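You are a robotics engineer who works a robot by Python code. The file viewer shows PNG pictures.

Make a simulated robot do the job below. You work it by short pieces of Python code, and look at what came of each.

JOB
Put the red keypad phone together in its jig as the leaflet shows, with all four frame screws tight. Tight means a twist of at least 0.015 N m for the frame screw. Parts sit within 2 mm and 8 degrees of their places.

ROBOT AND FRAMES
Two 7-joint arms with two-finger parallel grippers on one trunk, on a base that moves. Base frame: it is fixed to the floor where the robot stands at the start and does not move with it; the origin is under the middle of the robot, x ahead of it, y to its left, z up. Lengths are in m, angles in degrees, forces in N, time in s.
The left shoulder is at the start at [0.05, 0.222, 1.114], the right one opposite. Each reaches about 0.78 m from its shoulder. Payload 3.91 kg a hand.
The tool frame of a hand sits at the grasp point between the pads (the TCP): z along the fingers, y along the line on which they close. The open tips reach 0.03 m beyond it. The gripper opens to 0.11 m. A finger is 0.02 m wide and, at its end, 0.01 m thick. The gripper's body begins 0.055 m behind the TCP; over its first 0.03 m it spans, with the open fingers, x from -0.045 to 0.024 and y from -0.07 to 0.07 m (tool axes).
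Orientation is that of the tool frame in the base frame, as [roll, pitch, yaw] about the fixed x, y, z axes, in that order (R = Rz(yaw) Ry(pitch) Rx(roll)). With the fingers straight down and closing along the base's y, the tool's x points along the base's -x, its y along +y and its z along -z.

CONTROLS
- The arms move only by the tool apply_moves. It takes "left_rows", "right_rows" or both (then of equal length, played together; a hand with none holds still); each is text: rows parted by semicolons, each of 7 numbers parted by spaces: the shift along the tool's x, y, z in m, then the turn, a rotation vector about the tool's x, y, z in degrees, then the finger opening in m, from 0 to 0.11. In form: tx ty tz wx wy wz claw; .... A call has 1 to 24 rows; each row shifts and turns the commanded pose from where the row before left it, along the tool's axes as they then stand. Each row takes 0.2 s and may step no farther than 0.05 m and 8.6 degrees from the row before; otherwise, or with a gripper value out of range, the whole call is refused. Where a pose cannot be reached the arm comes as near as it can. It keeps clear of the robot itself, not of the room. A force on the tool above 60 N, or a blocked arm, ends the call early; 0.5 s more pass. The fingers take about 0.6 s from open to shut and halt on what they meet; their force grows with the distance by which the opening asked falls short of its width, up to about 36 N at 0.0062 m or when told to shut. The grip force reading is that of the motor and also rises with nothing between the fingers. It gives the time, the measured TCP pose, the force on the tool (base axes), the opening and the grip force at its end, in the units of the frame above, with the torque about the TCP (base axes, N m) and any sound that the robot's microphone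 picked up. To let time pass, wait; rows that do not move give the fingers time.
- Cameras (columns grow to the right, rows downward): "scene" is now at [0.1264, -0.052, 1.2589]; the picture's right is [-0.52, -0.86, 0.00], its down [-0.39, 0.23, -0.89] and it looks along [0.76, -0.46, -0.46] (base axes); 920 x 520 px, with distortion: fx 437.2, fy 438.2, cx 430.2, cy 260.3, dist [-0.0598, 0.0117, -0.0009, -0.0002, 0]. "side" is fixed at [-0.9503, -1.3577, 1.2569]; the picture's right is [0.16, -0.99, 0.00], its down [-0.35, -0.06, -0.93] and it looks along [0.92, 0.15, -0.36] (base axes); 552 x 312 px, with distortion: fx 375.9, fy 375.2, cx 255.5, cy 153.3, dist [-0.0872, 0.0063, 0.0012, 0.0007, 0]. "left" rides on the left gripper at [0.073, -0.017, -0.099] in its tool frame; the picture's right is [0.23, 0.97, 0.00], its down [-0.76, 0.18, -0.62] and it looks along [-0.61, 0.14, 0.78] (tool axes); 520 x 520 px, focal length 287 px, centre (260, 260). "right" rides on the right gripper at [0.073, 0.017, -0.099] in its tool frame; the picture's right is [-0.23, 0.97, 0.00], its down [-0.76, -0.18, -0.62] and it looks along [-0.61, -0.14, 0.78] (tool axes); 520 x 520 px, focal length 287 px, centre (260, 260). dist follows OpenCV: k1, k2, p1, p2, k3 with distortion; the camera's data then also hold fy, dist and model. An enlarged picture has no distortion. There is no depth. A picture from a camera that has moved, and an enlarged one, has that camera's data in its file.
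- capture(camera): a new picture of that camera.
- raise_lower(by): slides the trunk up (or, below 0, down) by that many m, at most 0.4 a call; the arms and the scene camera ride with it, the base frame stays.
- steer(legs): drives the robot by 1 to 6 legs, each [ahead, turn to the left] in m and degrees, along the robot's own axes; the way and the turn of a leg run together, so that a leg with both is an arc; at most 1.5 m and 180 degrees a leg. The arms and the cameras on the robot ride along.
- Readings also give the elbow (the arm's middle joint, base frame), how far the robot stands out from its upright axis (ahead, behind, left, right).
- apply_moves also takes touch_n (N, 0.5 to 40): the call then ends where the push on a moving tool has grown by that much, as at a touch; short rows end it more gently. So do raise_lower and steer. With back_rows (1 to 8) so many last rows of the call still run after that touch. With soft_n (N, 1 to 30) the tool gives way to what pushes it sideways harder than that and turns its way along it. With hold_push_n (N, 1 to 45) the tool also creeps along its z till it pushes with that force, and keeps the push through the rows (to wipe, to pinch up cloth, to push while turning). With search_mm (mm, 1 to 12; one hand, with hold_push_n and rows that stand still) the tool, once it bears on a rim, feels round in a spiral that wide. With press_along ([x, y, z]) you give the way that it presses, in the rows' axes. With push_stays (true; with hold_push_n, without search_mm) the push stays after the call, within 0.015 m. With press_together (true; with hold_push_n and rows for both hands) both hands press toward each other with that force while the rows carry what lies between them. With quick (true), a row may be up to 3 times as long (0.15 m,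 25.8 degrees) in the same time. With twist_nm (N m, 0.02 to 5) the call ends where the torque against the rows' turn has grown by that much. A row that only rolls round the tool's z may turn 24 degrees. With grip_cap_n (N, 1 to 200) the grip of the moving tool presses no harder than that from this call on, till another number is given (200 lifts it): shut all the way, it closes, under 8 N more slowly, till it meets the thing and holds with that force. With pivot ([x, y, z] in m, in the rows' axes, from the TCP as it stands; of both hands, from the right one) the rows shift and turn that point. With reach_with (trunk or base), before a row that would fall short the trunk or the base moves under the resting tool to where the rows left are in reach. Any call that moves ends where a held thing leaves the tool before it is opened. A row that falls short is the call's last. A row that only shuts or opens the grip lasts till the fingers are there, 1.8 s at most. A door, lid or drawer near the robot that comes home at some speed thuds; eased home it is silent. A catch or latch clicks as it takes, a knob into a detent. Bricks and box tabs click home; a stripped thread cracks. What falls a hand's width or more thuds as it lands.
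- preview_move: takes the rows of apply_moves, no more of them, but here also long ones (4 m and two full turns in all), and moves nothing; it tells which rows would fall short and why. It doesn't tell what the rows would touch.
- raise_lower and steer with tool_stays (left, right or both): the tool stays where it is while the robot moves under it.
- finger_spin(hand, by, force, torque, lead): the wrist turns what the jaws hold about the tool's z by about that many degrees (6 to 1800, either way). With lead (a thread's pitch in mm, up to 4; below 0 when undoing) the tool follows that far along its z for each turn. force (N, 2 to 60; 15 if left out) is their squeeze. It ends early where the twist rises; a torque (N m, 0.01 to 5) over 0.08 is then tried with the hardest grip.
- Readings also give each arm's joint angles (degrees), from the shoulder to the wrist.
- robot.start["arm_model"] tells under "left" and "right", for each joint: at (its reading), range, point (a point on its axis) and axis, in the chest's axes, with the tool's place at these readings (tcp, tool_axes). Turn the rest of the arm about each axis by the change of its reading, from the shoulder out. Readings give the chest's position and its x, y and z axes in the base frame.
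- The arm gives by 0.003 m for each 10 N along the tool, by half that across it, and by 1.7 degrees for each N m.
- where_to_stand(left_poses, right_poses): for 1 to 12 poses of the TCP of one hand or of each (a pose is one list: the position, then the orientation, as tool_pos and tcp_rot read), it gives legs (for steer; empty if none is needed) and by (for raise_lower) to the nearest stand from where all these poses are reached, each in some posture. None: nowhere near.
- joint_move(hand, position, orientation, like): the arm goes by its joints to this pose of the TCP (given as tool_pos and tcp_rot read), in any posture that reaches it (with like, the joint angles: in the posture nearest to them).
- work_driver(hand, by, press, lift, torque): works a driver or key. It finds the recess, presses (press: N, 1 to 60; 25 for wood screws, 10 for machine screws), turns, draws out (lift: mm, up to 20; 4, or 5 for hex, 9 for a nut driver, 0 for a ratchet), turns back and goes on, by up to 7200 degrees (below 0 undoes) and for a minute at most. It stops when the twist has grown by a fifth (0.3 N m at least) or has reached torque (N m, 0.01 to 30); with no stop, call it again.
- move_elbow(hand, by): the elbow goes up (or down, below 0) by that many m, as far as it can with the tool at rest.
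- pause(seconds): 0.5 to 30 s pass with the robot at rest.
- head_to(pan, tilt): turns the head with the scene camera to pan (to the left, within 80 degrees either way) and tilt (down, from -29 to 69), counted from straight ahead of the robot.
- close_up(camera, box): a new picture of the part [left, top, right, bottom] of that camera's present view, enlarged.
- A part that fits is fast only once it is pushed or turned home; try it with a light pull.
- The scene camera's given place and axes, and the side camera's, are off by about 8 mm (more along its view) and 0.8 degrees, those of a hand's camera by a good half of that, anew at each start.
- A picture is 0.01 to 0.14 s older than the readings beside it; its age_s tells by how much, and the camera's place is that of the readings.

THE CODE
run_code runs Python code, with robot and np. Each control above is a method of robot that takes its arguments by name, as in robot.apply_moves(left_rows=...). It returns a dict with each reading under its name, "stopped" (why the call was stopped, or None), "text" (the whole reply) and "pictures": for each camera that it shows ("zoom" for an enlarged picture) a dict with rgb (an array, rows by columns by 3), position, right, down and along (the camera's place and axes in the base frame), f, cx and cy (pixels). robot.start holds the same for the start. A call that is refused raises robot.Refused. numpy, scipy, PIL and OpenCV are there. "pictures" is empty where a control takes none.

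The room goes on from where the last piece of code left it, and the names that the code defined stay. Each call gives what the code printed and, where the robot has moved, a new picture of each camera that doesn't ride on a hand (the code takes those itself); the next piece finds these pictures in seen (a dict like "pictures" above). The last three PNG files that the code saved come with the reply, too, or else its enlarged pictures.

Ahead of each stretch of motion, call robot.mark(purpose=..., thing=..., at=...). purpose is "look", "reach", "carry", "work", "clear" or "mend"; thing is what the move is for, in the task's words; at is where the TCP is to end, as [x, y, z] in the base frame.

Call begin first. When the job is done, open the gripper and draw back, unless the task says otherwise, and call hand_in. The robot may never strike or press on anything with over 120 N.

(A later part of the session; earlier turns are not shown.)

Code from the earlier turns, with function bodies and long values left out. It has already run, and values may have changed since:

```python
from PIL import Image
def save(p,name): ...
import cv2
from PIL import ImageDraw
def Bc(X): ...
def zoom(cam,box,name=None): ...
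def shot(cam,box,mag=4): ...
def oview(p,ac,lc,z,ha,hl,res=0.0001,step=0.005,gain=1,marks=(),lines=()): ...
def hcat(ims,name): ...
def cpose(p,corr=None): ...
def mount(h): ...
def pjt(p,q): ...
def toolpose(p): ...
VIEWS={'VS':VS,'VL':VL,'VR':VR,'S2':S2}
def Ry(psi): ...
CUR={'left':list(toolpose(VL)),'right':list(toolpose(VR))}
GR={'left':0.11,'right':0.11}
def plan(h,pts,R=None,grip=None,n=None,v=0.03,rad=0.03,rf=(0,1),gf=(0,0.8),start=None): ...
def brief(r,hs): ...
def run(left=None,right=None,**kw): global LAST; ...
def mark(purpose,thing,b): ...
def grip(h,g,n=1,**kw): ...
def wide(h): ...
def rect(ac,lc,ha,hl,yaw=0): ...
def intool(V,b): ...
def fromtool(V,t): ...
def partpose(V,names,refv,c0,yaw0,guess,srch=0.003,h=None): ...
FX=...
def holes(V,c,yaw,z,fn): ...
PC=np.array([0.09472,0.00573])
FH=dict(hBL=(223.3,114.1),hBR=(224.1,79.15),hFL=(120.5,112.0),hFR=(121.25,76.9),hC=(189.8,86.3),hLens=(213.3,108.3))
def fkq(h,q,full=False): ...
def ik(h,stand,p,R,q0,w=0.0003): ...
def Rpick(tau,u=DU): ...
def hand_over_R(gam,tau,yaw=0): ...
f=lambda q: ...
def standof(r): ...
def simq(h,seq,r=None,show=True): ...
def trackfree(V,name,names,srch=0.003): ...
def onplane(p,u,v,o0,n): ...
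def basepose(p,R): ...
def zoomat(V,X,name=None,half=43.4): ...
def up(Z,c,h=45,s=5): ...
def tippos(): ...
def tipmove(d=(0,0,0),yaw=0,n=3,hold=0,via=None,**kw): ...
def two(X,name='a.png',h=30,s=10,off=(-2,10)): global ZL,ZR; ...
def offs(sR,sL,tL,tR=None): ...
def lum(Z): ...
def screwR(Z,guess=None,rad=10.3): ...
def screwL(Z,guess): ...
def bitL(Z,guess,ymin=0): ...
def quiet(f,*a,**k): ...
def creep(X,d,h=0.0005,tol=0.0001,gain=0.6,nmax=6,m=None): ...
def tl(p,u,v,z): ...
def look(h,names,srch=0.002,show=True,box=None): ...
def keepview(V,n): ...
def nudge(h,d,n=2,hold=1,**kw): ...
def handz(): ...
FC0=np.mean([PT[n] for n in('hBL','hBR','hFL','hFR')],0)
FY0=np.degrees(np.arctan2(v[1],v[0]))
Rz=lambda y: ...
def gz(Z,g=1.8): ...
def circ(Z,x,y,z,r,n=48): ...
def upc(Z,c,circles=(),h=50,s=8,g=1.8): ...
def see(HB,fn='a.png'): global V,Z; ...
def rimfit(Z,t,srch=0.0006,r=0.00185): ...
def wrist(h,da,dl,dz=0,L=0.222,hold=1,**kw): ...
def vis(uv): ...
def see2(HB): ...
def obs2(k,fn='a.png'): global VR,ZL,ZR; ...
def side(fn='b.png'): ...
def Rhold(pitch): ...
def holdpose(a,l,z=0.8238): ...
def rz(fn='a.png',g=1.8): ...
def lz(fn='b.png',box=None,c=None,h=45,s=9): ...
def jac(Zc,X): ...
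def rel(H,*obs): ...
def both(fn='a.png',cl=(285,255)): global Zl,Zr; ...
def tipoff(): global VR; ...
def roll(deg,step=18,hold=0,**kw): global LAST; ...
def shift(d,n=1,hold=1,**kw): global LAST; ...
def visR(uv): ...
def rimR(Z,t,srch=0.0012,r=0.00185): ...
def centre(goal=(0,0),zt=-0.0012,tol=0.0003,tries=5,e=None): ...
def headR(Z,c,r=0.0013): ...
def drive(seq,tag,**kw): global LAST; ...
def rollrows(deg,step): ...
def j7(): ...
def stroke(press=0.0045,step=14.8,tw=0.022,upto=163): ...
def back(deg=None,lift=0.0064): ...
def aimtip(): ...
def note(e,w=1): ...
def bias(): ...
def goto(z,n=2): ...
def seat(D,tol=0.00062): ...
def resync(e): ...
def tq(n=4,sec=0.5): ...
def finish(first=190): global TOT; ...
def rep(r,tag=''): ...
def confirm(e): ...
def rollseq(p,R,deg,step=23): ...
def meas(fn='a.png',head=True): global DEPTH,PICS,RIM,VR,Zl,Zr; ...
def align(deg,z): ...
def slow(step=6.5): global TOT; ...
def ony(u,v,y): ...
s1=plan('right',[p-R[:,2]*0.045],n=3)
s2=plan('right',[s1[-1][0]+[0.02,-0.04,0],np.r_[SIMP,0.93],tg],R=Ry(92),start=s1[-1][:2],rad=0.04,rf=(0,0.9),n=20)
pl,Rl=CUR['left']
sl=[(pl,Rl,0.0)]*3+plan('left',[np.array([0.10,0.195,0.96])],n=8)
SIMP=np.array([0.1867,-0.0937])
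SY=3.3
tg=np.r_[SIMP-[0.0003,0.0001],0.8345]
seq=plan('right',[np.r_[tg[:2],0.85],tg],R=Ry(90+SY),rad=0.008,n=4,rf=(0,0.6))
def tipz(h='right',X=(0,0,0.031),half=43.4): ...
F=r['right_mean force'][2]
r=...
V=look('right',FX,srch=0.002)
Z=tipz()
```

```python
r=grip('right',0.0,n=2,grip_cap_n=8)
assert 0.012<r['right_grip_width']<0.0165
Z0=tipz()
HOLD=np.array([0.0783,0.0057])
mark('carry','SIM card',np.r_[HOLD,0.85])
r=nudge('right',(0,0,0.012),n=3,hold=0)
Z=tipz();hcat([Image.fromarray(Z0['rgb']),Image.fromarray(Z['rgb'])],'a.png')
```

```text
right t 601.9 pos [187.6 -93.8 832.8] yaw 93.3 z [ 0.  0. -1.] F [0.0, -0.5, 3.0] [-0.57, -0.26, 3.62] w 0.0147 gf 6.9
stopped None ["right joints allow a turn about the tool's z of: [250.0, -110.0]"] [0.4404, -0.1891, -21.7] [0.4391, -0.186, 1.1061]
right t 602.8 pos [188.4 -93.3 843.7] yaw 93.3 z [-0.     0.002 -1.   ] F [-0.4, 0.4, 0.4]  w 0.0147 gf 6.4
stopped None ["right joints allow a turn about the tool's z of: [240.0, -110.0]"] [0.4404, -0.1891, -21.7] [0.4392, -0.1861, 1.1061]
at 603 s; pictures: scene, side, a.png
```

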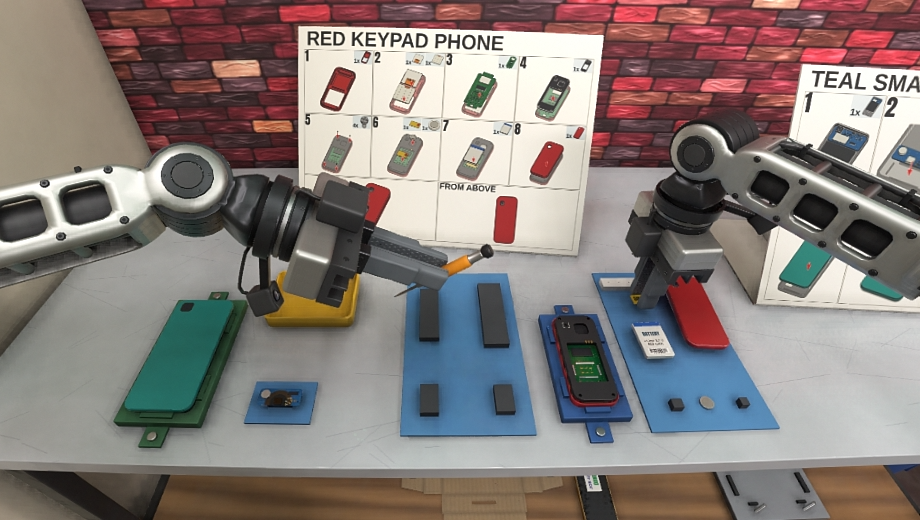

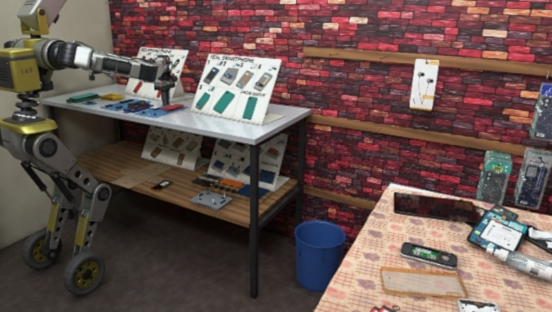

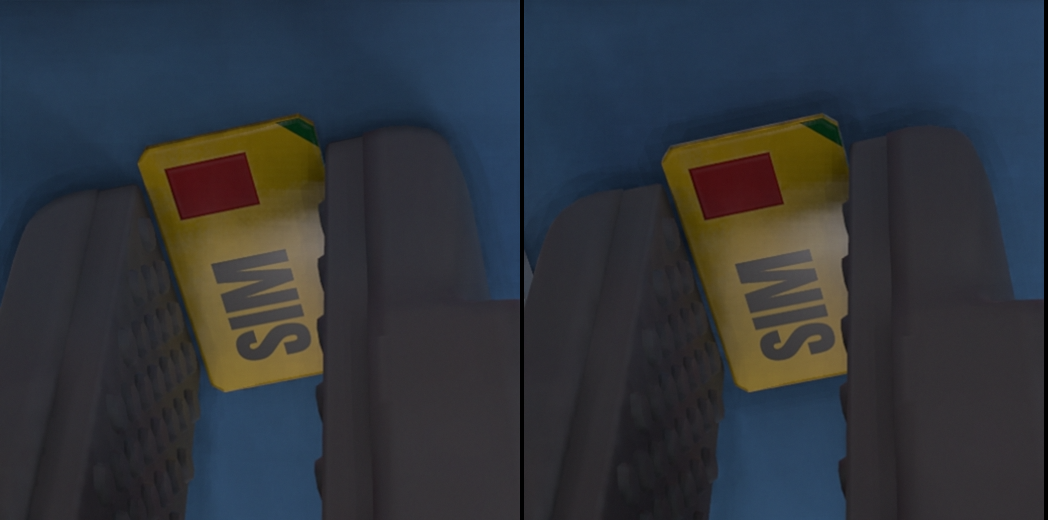

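```python
FX=[n for n in FX if not n.startswith('sim')]
p=CUR['right'][0];tg=np.r_[HOLD+[-0.0003,-0.0003],0.8595]
seq=plan('right',[p+[0,0,0.028],np.r_[tg[:2],0.872],tg],R=Ry(90.2),rad=0.014,v=0.024)
r=run(right=seq+[seq[-1]])
V=look('right',FX,srch=0.003);Z=tipz(X=(0,0,0.036));Z['e']=V['e'];save(Z,'b.png')
c,Rp=partpose(V,list(FH),'L22',FC0,FY0,(np.r_[PC+[0.0007,0.0003],0.8238],0))
oview(Z,*HOLD,0.8183,0.02,0.02,0.00005,step=0.002,gain=1.5).save('a.png')
```

```text
right t 605.0 pos [ 80.1   4.3 860.2] yaw 90.6 z [-0.     0.002 -1.   ] F [-0.6, -0.2, 0.1]  w 0.0147 gf 6.5
stopped None ["right joints allow a turn about the tool's z of: [200.0, -140.0]"] [0.4404, -0.1891, -21.7] [0.4392, -0.1858, 1.1145]
R211 10 marks rms 1.8 tool [ 78.54   4.96 859.53] yaw 90.52 [-0.0037 -0.0001 -1.    ] vs aim [ 0.54 -0.44  0.03]
5 marks; centre [ 94.7    6.56 823.99] rot about a,l,z [-0.32 -0.22 -0.28] rms 0.21
at 605 s; pictures: scene, side, b.png, a.png
```

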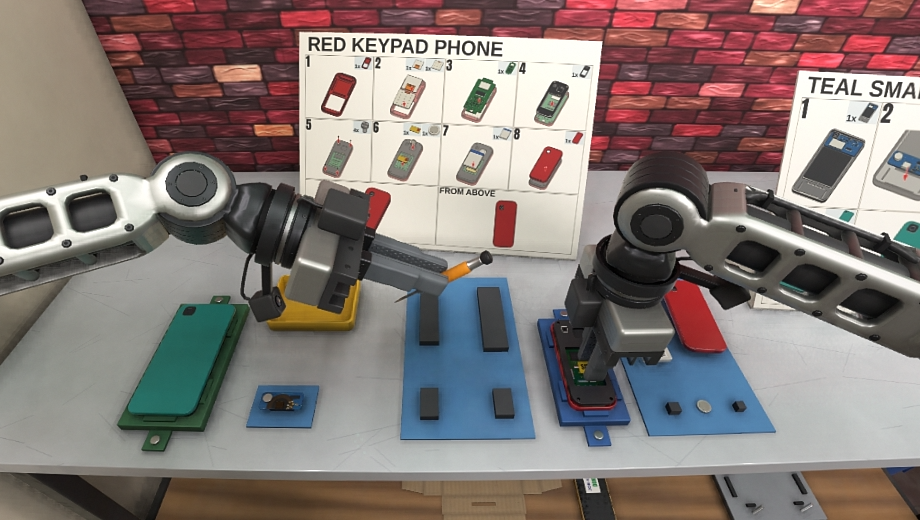

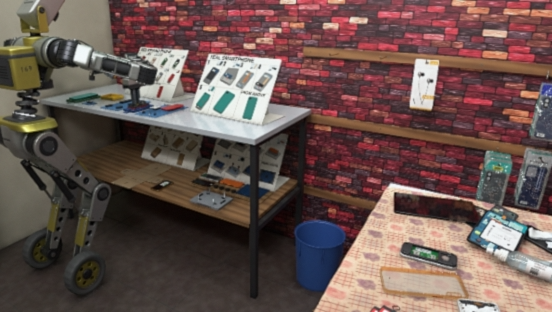

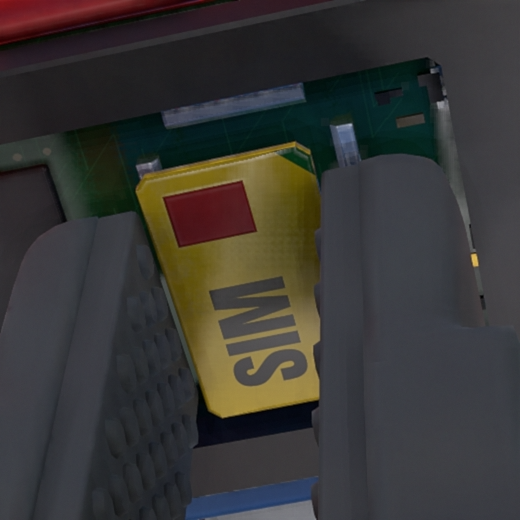

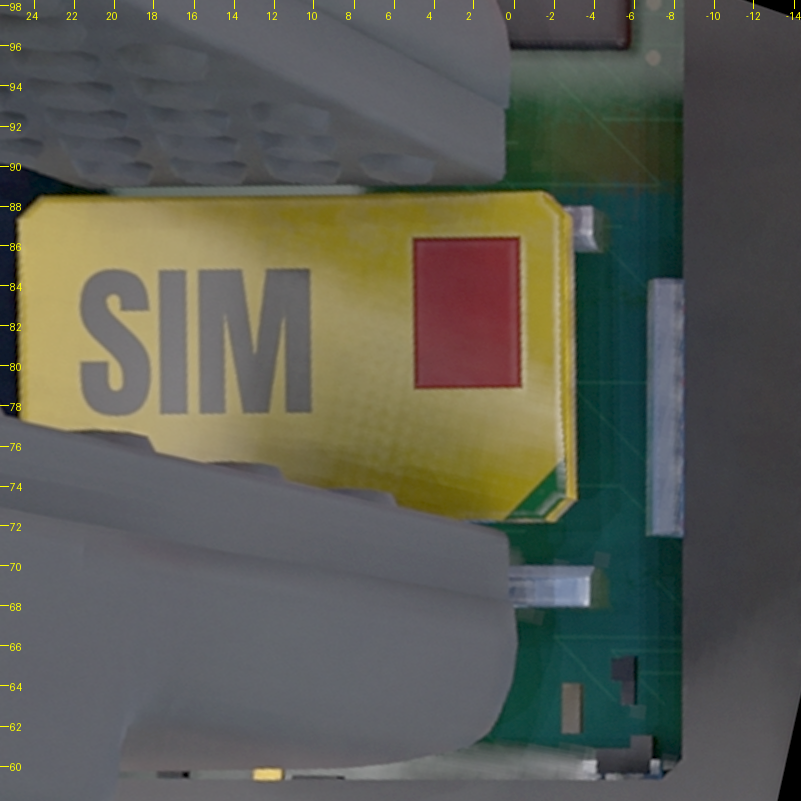

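```python
oview(VIEWS['L29'],*HOLD,0.8183,0.02,0.02,0.00005,step=0.002,gain=1.5).save('a.png')
print(Bc(cpose(VIEWS['L29'])[0]),Bc(cpose(V)[0]))
# the card in the tool frame
def tortho(Zq,z,hx,hy,res=0.00005,step=0.002,g=1.3):
    xs=hx-np.arange(int(2*hx/res)+1)*res;ys=-hy+np.arange(int(2*hy/res)+1)*res
    G=np.stack([*np.meshgrid(xs,ys,indexing='ij'),np.full((len(xs),len(ys)),z)],-1);uv=pjt(Zq,G).astype(np.float32)
    I=Image.fromarray(cv2.remap(gz(Zq,g)['rgb'],uv[...,0],uv[...,1],cv2.INTER_CUBIC));d=ImageDraw.Draw(I)
    for x in np.arange(-np.floor(hx/step),np.floor(hx/step)+1)*step:Y=(hx-x)/res;d.line([(0,Y),(8,Y)],fill='yellow');d.text((10,Y-5),'%g'%round(x*1000,1),fill='yellow')
    for y in np.arange(-np.floor(hy/step),np.floor(hy/step)+1)*step:X=(y+hy)/res;d.line([(X,0),(X,8)],fill='yellow');d.text((X-6,10),'%g'%round(y*1000,1),fill='yellow')
    return I
tortho(Z,0.0304,0.016,0.02).save('b.png')
```

```text
[ 0.0233 -0.0152  0.947 ] [ 0.0556 -0.0699  0.9598]
at 605 s; pictures: a.png, b.png
```

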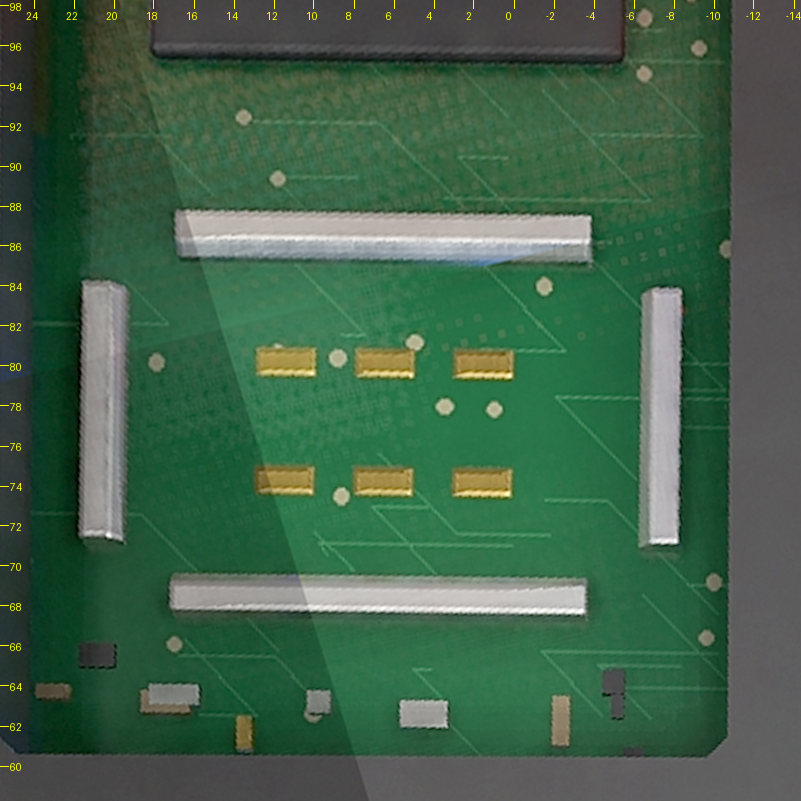

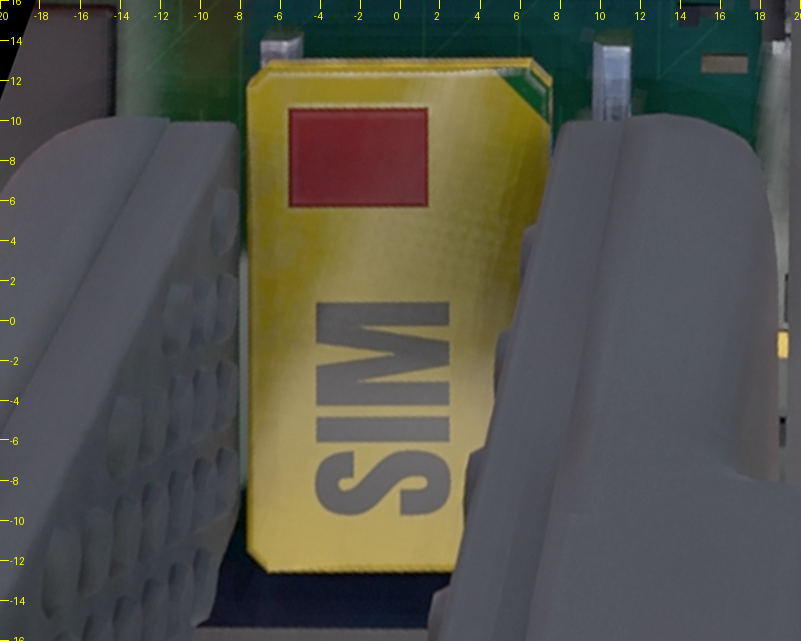

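```python
HOLD=np.array([0.07807,0.00675])
tg=np.r_[HOLD+[-0.0003,0.0002],0.8500]
seq=plan('right',[np.r_[tg[:2],0.8575],tg],R=Ry(89.2),rad=0.001,n=5,rf=(0,0.4))
r=run(right=seq+[seq[-1]],touch_n=2.5)
def simsee():
    global V,Z
    V=look('right',FX,srch=0.002);Z=tipz(X=(0,0,0.033));Z['e']=V['e']
    t=intool(V,np.r_[HOLD,0.8172]);print('holder in tool',(t*1000).round(2))
    I=tortho(Z,t[2],0.019,0.02,g=1.5);d=ImageDraw.Draw(I)
    X=lambda x,y:((y+0.02)/0.00005,(0.019-x)/0.00005)
    d.line([X(sx*0.0125,sy*0.0075) for sx,sy in((1,1),(1,-1),(-1,-1),(-1,1),(1,1))],fill='cyan');I.save('a.png')
simsee()
```

```text
right t 606.4 pos [ 79.5   5.6 852. ] yaw 89.6 z [ 0.     0.003 -1.   ] F [-0.9, -0.2, -0.6]  w 0.0147 gf 6.6
stopped None ["right joints allow a turn about the tool's z of: [210.0, -140.0]"] [0.4404, -0.1891, -21.7] [0.4392, -0.1858, 1.1144]
R212 10 marks rms 1.9 tool [ 78.72   6.42 850.05] yaw 89.57 [-0.0053  0.002  -1.    ] vs aim [ 0.95 -0.53  0.05]
holder in tool [-0.27  0.48 32.85]
at 606 s; pictures: scene, side, a.png
```

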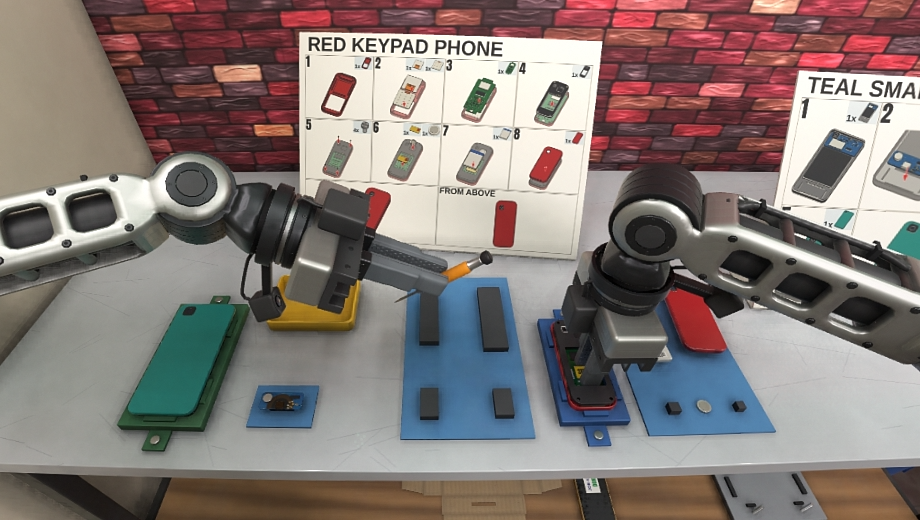

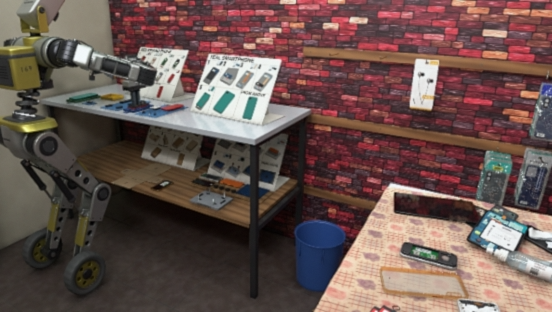

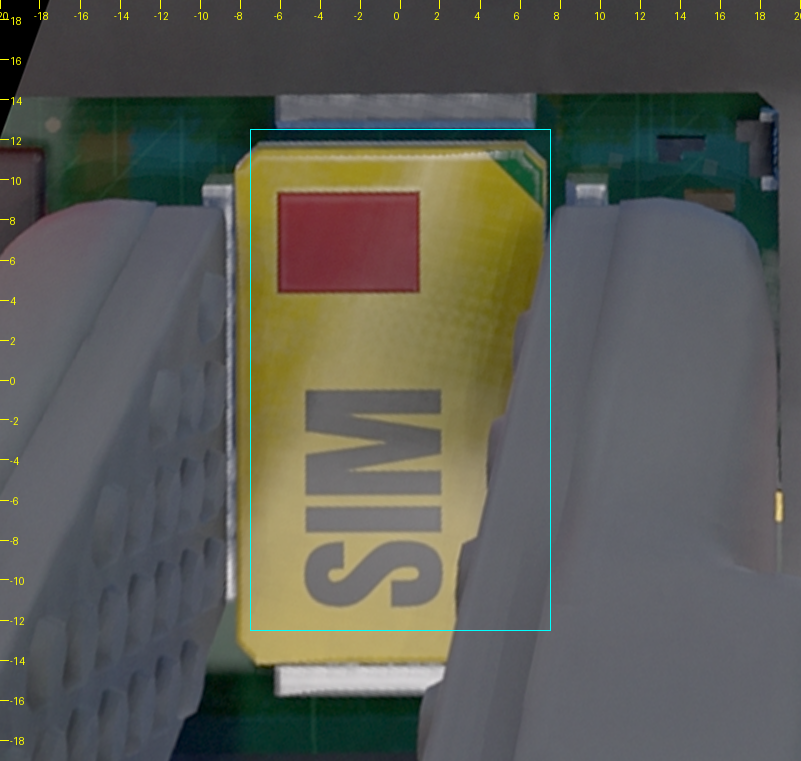

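```python
r=nudge('right',(-0.00015,0.00035,-0.002),n=2,hold=2)
simsee()
```

```text
right t 607.3 pos [ 78.6   6.5 848.8] yaw 89.6 z [ 0.     0.003 -1.   ] F [-0.7, 0.1, 0.6] [-0.01, -0.44, 0.36] w 0.0147 gf 6.4
stopped None ["right joints allow a turn about the tool's z of: [210.0, -140.0]"] [0.4404, -0.1891, -21.7] [0.4391, -0.1857, 1.1145]
R213 9 marks rms 2.1 tool [ 78.19   7.22 848.15] yaw 89.57 [-0.004  0.002 -1.   ] vs aim [ 0.57 -0.08  0.15]
holder in tool [ 0.53 -0.   30.95]
at 607 s; pictures: scene, side, a.png
```

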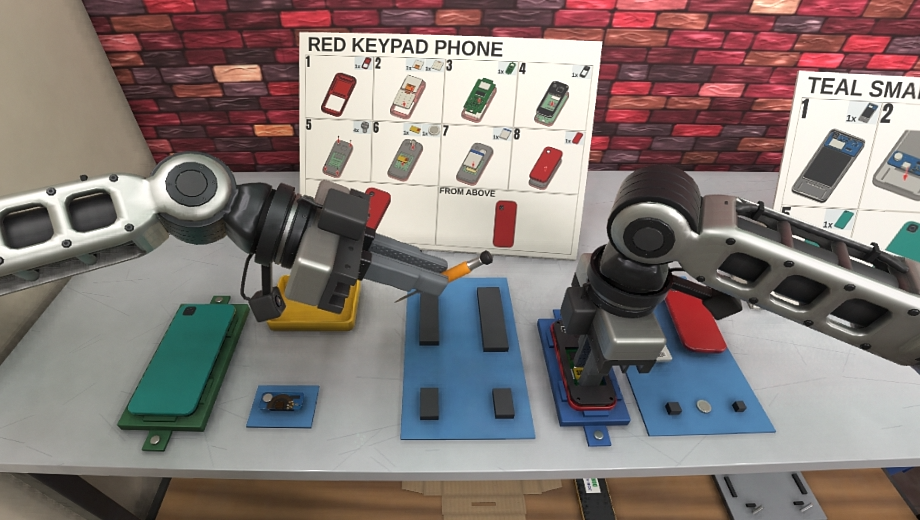

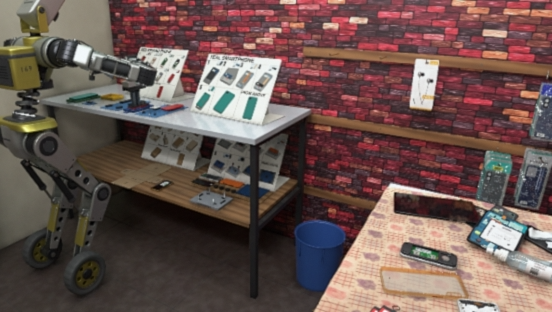

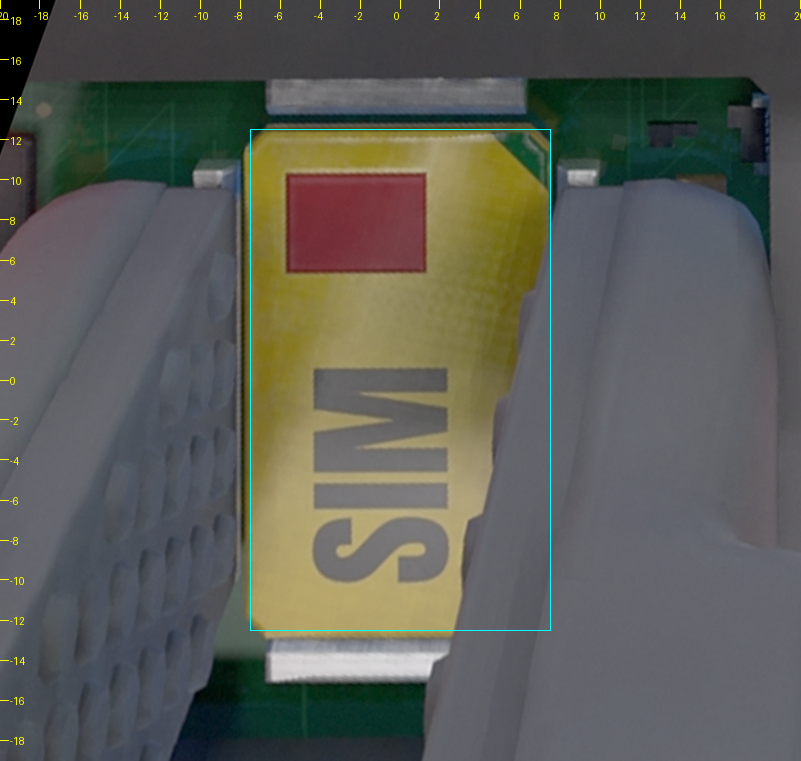

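```python
mark('clear','SIM card',CUR['right'][0])
r=grip('right',0.0179,n=1)
simsee()
```

```text
right t 608.0 pos [ 78.6   6.2 848.8] yaw 89.3 z [ 0.002  0.003 -1.   ] F [0.2, 0.1, -0.2] [-0.28, 0.18, 0.46] w 0.0172 gf 0.0
stopped None ["right joints allow a turn about the tool's z of: [210.0, -140.0]"] [0.4404, -0.1891, -21.7] [0.4392, -0.1858, 1.1144]
R214 10 marks rms 2.1 tool [ 78.29   6.93 848.16] yaw 89.29 [-0.0045  0.0023 -1.    ] vs aim [ 0.67 -0.37  0.16]
holder in tool [ 0.25  0.08 30.96]
at 608 s; pictures: scene, side, a.png
```

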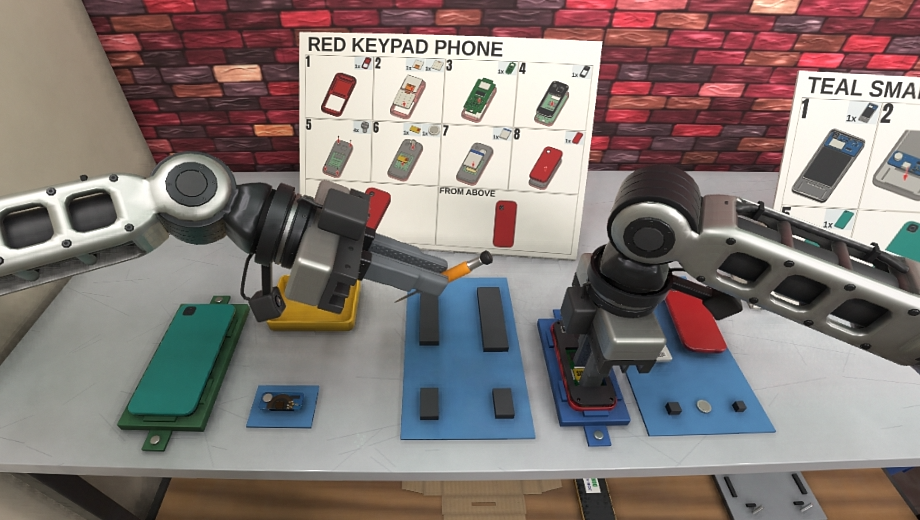

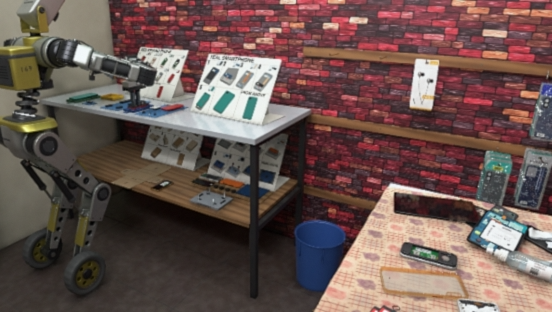

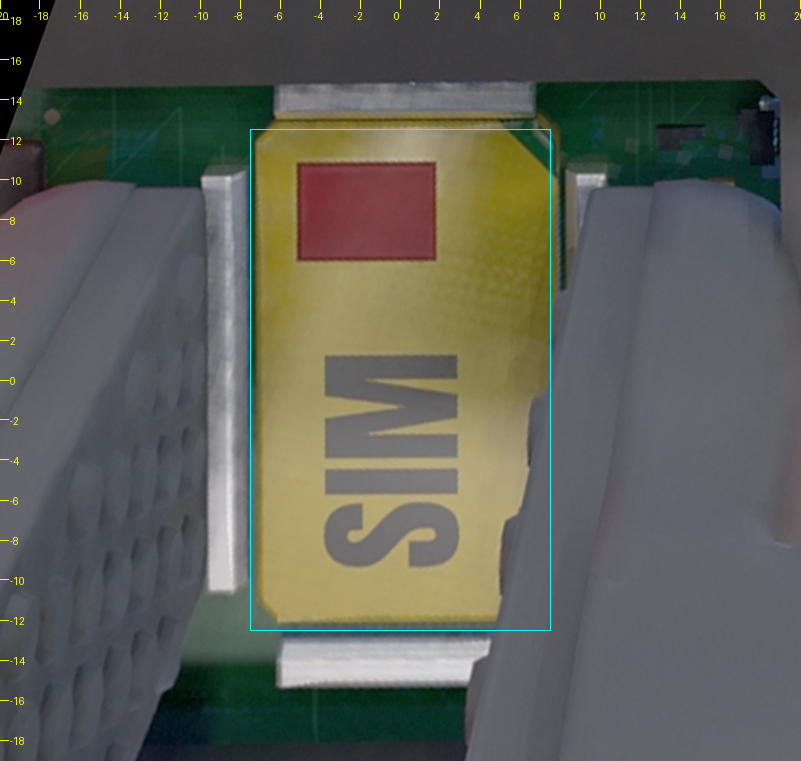

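```python
SP=np.array([0.043,-0.121])
p=CUR['right'][0];tg=np.r_[SP+[-0.0005,0.0002],0.846]
mark('reach','speaker',np.r_[SP,0.834])
s1=plan('right',[p+[0.0006,0,0.012]],n=2)
s2=plan('right',[p+[0,0,0.028],np.r_[tg[:2],0.872],tg],R=Ry(90),rad=0.016,v=0.024,start=s1[-1][:2])
s2=[(q,Q,0.0179 if i<1 else 0.022) for i,(q,Q,g) in enumerate(s2)]
r=run(right=s1+s2+[s2[-1]])
V=look('right',FX,srch=0.003);Z=tipz(X=(0,0,0.04));Z['e']=V['e'];save(Z,'b.png')
oview(Z,*SP,0.804,0.012,0.012,0.00004,step=0.002,gain=1.3).save('a.png')
Sx=shot('scene',[545,330,760,425],4);Image.fromarray(Sx['rgb']).save('c.png')
```

```text
right t 610.6 pos [  43.9 -120.8  846.7] yaw 90.3 z [ 0.003  0.002 -1.   ] F [-0.7, -0.6, -0.2]  w 0.0213 gf 0.0
stopped None ["right joints allow a turn about the tool's z of: [220.0, -130.0]"] [0.4404, -0.1891, -21.7] [0.4392, -0.1858, 1.1145]
R215 2 marks rms 1.3 tool [  42.98 -120.83  845.92] yaw 90.25 [ 0.      0.0004 -1.    ] vs aim [ 0.48 -0.03 -0.08]
at 611 s; pictures: scene, side, b.png, a.png, c.png
```

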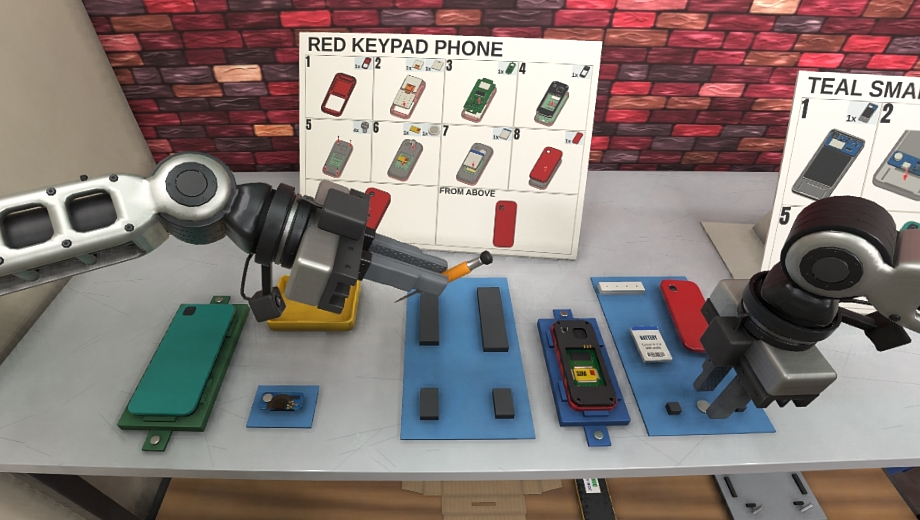

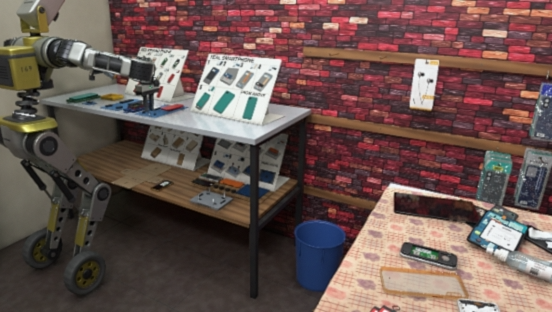

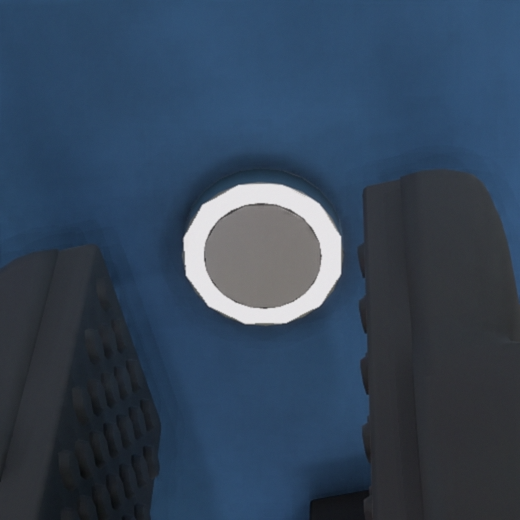

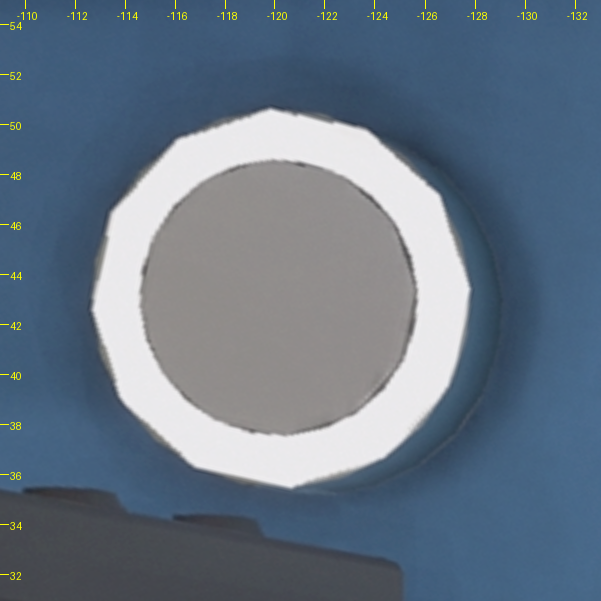

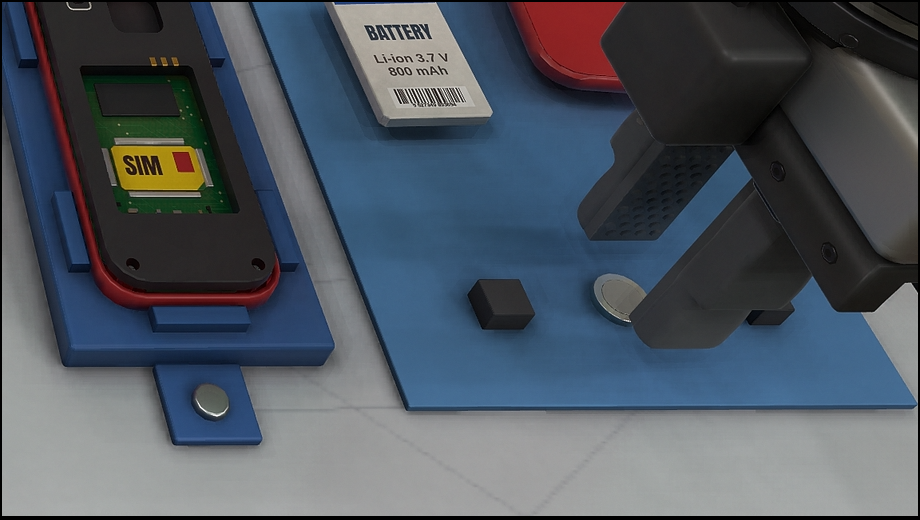

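```python
SP=np.array([0.04305,-0.1201]);q,Q=toolpose(V)
d=np.r_[SP,0.8331]-q
r=nudge('right',d,n=3,hold=1,touch_n=2.5)
V=look('right',FX,srch=0.002);Z=tipz();Z['e']=V['e']
print(intool(V,np.r_[SP,0.8007])*1000)
tortho(Z,intool(V,np.r_[SP,0.8035])[2],0.014,0.016).save('a.png')
```

```text
right t 611.6 pos [  44.  -121.5  833.7] yaw 90.4 z [-0.     0.002 -1.   ] F [-0.8, -0.7, 0.2]  w 0.0213 gf 0.1
stopped None ["right joints allow a turn about the tool's z of: [230.0, -130.0]"] [0.4404, -0.1891, -21.7] [0.4392, -0.1858, 1.1145]
R216 2 marks rms 0.8 tool [  42.86 -120.57  832.25] yaw 90.24 [ 0.0014  0.0012 -1.    ] vs aim [ 0.29 -0.5  -0.93]
[-0.4278 -0.1526 31.5484]
at 612 s; pictures: scene, side, a.png
```

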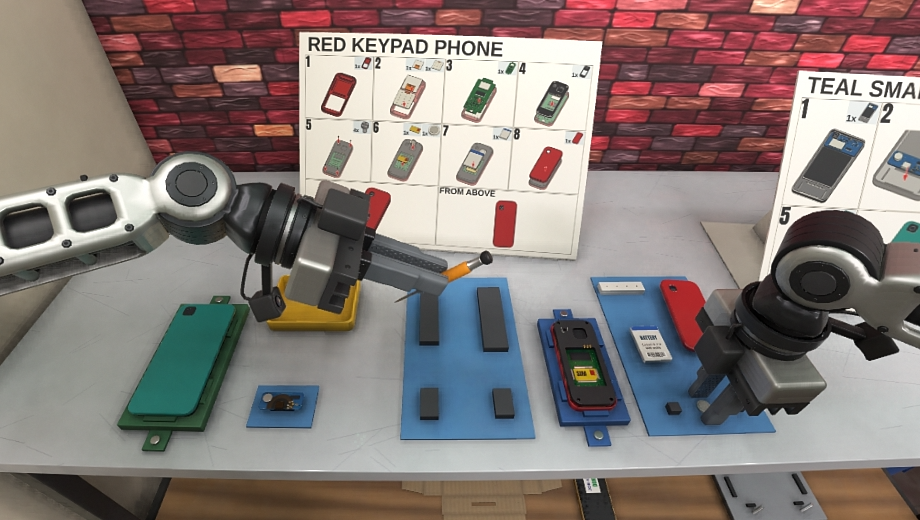

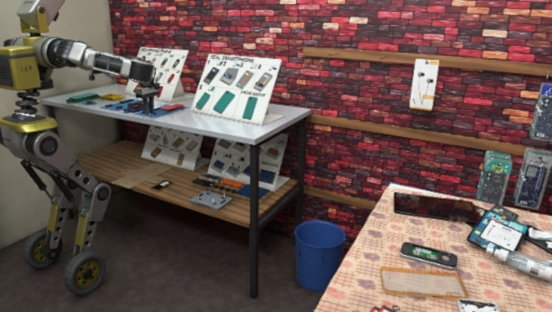

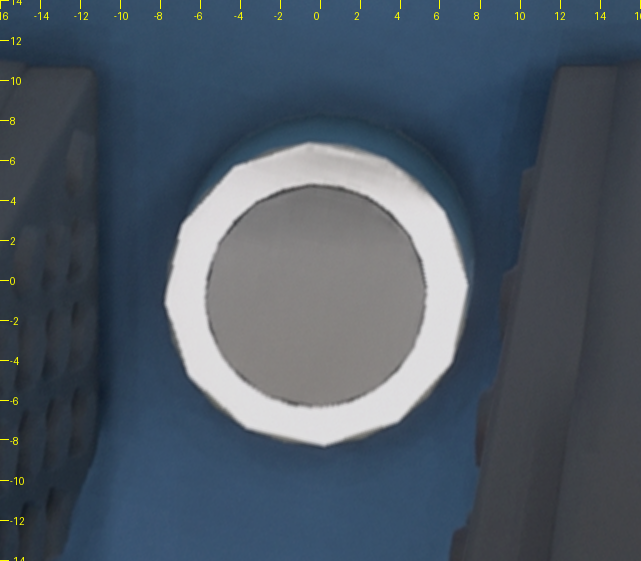

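```python
r=grip('right',0.0,n=2,grip_cap_n=8)
assert 0.012<r['right_grip_width']<0.0165
POCK=np.array([0.1304,0.0013])
mark('carry','speaker',np.r_[POCK,0.8555])
p=CUR['right'][0];tg=np.r_[POCK+[-0.0005,0.0],0.8595]
seq=plan('right',[p+[0,0,0.04],np.r_[tg[:2],0.873],tg],R=Ry(90),rad=0.016,v=0.024)
r=run(right=seq+[seq[-1]])
V=look('right',FX,srch=0.003);Z=tipz(X=(0,0,0.033));Z['e']=V['e']
c,Rp=partpose(V,list(FH),'L22',FC0,FY0,(np.r_[PC+[0.0004,0.0002],0.8238],-0.3))
t=intool(V,np.r_[POCK,c[2]]);print(t*1000)
hcat([tortho(Z,t[2],0.014,0.014),tortho(Z,0.029,0.014,0.014)],'a.png')
```

```text
right t 612.8 pos [  43.9 -121.5  833.6] yaw 90.4 z [-0.     0.002 -1.   ] F [0.4, -0.7, -0.6] [0.13, -0.17, 0.06] w 0.0145 gf 6.7
stopped None ["right joints allow a turn about the tool's z of: [230.0, -130.0]"] [0.4404, -0.1891, -21.7] [0.4392, -0.1858, 1.1145]
right t 615.3 pos [130.5   1.3 860.4] yaw 90.4 z [-0. -0. -1.] F [-0.2, -0.2, -0.3]  w 0.0145 gf 6.2
stopped None ["right joints allow a turn about the tool's z of: [210.0, -130.0]"] [0.4404, -0.1891, -21.7] [0.4377, -0.1854, 1.1142]
R217 9 marks rms 2.5 tool [129.     1.54 859.36] yaw 90.40 [-0.0038  0.0005 -1.    ] vs aim [-0.9   0.24 -0.14]
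4 marks; centre [ 94.61   6.58 823.8 ] rot about a,l,z [-0.36  0.16 -0.05] rms 0.17
[ 0.2646 -1.5361 35.551 ]
at 615 s; pictures: scene, side, a.png
```

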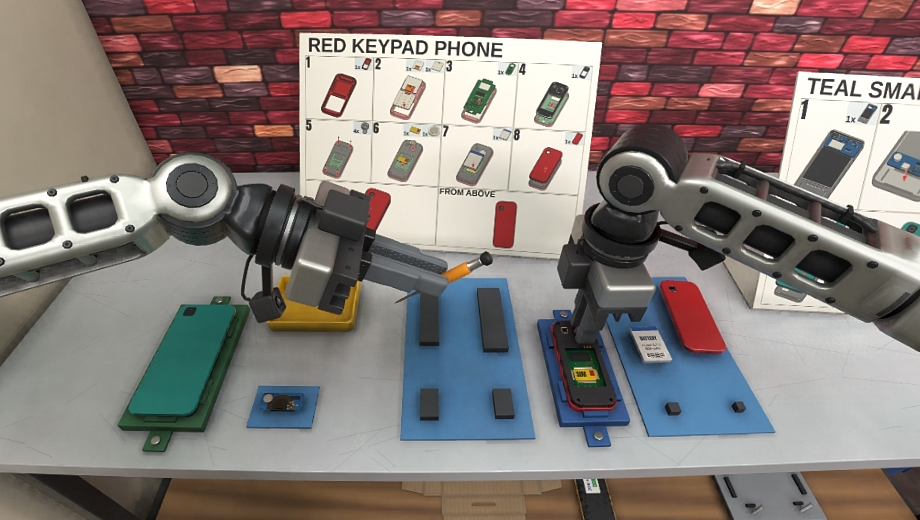

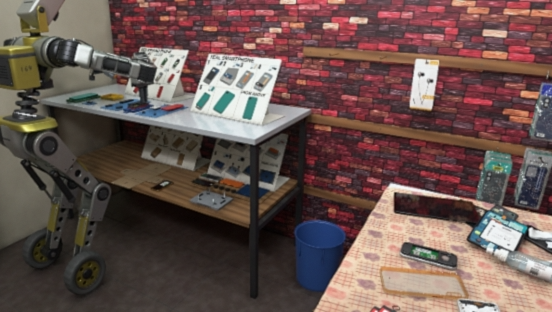

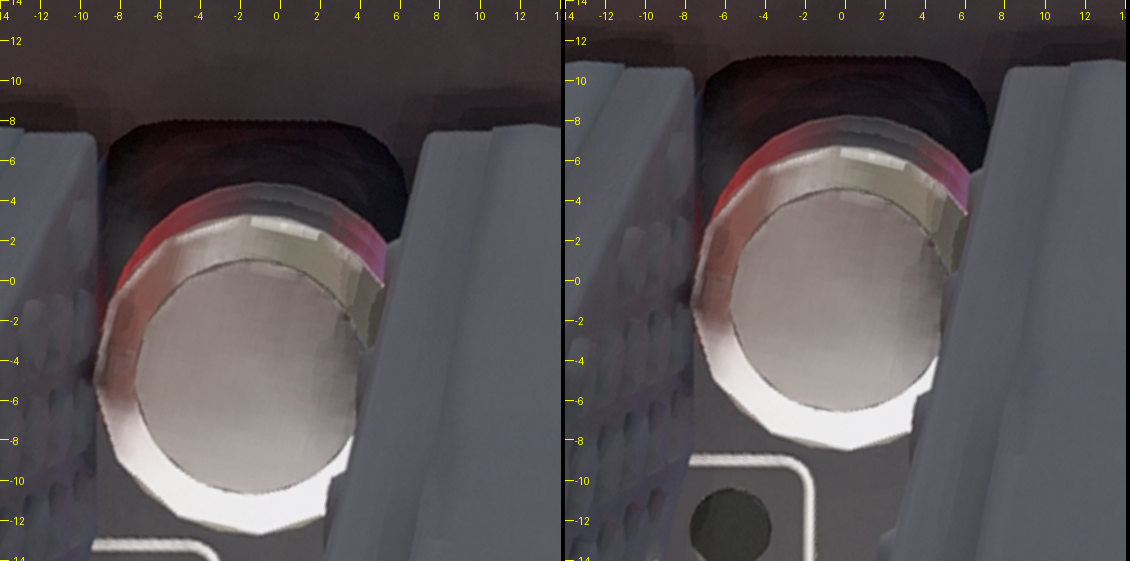

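```python
import inspect
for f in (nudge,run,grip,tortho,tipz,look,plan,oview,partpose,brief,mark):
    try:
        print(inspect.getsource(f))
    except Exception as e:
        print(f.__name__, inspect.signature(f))
print(CUR['right'], GR)
print(list(FX))
```

```text
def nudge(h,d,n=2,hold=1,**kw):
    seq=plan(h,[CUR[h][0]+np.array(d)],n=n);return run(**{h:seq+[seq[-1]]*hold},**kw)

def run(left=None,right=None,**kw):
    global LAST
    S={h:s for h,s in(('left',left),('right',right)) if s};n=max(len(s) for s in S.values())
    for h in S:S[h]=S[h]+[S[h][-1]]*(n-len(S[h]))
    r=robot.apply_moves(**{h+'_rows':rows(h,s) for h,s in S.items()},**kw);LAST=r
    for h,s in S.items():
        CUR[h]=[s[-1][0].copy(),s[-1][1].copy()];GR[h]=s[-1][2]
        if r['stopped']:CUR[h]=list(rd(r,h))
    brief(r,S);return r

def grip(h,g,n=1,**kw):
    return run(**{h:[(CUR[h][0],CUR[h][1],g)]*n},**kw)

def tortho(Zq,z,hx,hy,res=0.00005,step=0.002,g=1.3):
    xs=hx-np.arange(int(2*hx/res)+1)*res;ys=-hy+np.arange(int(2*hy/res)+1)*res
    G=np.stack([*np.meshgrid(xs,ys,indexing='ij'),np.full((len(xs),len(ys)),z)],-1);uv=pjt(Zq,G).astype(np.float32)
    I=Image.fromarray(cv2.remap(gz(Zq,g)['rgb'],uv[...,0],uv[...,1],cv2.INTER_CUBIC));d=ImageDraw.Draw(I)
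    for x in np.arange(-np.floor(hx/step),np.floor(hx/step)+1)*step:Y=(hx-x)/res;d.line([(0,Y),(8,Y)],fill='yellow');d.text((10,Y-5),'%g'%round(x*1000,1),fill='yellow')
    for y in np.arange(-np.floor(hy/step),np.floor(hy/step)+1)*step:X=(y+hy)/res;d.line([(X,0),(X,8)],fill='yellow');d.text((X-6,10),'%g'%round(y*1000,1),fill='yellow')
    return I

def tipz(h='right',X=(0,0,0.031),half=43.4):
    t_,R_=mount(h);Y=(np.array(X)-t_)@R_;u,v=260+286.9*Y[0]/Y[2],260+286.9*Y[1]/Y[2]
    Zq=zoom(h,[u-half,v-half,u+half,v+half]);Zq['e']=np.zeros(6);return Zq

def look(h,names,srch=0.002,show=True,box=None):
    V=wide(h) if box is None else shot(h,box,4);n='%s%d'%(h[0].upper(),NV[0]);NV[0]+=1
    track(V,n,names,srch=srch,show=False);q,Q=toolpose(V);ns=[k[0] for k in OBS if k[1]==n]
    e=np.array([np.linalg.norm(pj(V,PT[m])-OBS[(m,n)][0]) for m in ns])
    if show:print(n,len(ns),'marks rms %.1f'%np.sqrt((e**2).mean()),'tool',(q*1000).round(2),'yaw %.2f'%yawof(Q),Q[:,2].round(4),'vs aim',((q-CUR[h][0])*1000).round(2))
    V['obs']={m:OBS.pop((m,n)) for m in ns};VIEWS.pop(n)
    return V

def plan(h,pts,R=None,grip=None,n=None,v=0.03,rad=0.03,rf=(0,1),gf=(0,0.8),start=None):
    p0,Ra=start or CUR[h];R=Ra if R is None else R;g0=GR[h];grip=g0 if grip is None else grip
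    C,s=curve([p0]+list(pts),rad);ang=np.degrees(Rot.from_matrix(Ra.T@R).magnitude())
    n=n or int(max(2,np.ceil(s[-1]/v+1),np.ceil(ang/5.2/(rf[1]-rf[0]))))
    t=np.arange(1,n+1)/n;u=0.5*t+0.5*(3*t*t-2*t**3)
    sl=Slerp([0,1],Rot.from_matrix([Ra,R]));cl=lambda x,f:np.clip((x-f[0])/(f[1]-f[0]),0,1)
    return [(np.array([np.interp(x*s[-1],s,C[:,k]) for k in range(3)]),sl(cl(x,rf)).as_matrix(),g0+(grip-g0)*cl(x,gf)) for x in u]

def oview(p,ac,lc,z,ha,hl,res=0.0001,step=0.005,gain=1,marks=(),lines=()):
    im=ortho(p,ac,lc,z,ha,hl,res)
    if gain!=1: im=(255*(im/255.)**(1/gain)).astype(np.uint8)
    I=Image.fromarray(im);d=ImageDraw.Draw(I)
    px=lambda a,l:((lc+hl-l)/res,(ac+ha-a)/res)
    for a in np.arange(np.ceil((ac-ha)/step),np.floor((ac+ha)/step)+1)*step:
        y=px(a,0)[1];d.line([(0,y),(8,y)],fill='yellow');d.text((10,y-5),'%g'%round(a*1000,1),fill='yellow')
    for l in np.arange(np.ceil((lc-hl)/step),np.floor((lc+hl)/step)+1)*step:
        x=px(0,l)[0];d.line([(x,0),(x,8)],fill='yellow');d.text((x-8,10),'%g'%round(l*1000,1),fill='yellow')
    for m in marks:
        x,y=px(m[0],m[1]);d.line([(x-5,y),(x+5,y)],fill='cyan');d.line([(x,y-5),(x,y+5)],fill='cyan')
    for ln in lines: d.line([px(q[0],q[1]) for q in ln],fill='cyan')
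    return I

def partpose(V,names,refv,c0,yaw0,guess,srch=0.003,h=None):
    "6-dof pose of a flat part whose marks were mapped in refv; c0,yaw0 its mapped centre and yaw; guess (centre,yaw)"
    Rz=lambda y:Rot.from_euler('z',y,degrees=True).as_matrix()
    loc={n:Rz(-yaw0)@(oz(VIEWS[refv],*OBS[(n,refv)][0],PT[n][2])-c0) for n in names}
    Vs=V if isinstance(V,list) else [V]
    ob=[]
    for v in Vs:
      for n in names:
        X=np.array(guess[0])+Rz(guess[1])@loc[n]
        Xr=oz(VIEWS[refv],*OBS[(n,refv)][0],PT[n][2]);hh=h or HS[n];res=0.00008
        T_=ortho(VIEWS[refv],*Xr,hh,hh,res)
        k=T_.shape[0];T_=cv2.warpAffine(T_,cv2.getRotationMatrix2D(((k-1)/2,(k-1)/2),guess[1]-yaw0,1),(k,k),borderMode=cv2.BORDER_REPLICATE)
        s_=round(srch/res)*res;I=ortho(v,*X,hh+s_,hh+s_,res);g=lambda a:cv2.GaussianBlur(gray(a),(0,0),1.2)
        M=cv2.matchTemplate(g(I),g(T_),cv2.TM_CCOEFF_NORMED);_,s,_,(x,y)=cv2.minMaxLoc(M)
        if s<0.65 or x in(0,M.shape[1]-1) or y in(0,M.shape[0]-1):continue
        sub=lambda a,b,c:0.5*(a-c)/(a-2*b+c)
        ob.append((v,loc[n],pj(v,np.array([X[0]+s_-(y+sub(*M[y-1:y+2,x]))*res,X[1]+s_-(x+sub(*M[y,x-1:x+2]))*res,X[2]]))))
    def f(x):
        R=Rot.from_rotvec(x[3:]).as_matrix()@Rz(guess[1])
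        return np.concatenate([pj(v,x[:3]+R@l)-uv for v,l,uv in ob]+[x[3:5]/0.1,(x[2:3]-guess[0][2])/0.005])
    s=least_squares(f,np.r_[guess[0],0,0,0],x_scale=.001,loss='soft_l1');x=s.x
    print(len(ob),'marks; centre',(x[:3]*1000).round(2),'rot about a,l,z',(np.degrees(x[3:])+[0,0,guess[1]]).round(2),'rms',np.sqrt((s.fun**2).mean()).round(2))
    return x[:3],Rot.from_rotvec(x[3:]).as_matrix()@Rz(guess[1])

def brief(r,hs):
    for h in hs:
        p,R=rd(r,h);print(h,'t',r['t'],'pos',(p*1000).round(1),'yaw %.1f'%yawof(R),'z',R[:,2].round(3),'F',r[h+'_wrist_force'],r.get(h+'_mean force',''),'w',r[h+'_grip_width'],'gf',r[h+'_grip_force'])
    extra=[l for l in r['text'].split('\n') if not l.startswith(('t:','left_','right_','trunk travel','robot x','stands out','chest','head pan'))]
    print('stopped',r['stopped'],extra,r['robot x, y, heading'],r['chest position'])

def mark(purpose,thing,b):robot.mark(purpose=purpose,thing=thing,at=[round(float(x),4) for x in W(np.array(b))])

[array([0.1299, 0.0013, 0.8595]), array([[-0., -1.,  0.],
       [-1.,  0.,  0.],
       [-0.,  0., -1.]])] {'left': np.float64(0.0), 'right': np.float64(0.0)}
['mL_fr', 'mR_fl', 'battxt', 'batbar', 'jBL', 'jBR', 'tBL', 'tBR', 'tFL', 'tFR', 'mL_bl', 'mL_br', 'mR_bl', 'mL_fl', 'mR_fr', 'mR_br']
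at 615 s; pictures: none, as the robot has not moved
```

```python
V=look('right',FX)
Z=tipz('right',(0,0,0.033),43.4);Z['e']=V['e']
a=tortho(Z,0.029,0.014,0.014,0.00005);b=tortho(Z,0.0355,0.014,0.014,0.00005)
save(hcat([a,b]),'a.png')
```

```text
R218 9 marks rms 2.4 tool [128.97   1.54 859.42] yaw 90.39 [-0.0032  0.0001 -1.    ] vs aim [-0.93  0.24 -0.08]
Traceback (most recent call last):
  File "code227", line 5, in <module>
    save(hcat([a,b]),'a.png')
         ~~~~^^^^^^^
TypeError: hcat() missing 1 required positional argument: 'name'
at 615 s; pictures: 4342_zoom.png, 4343_zoom.png, 4344_zoom.png
```

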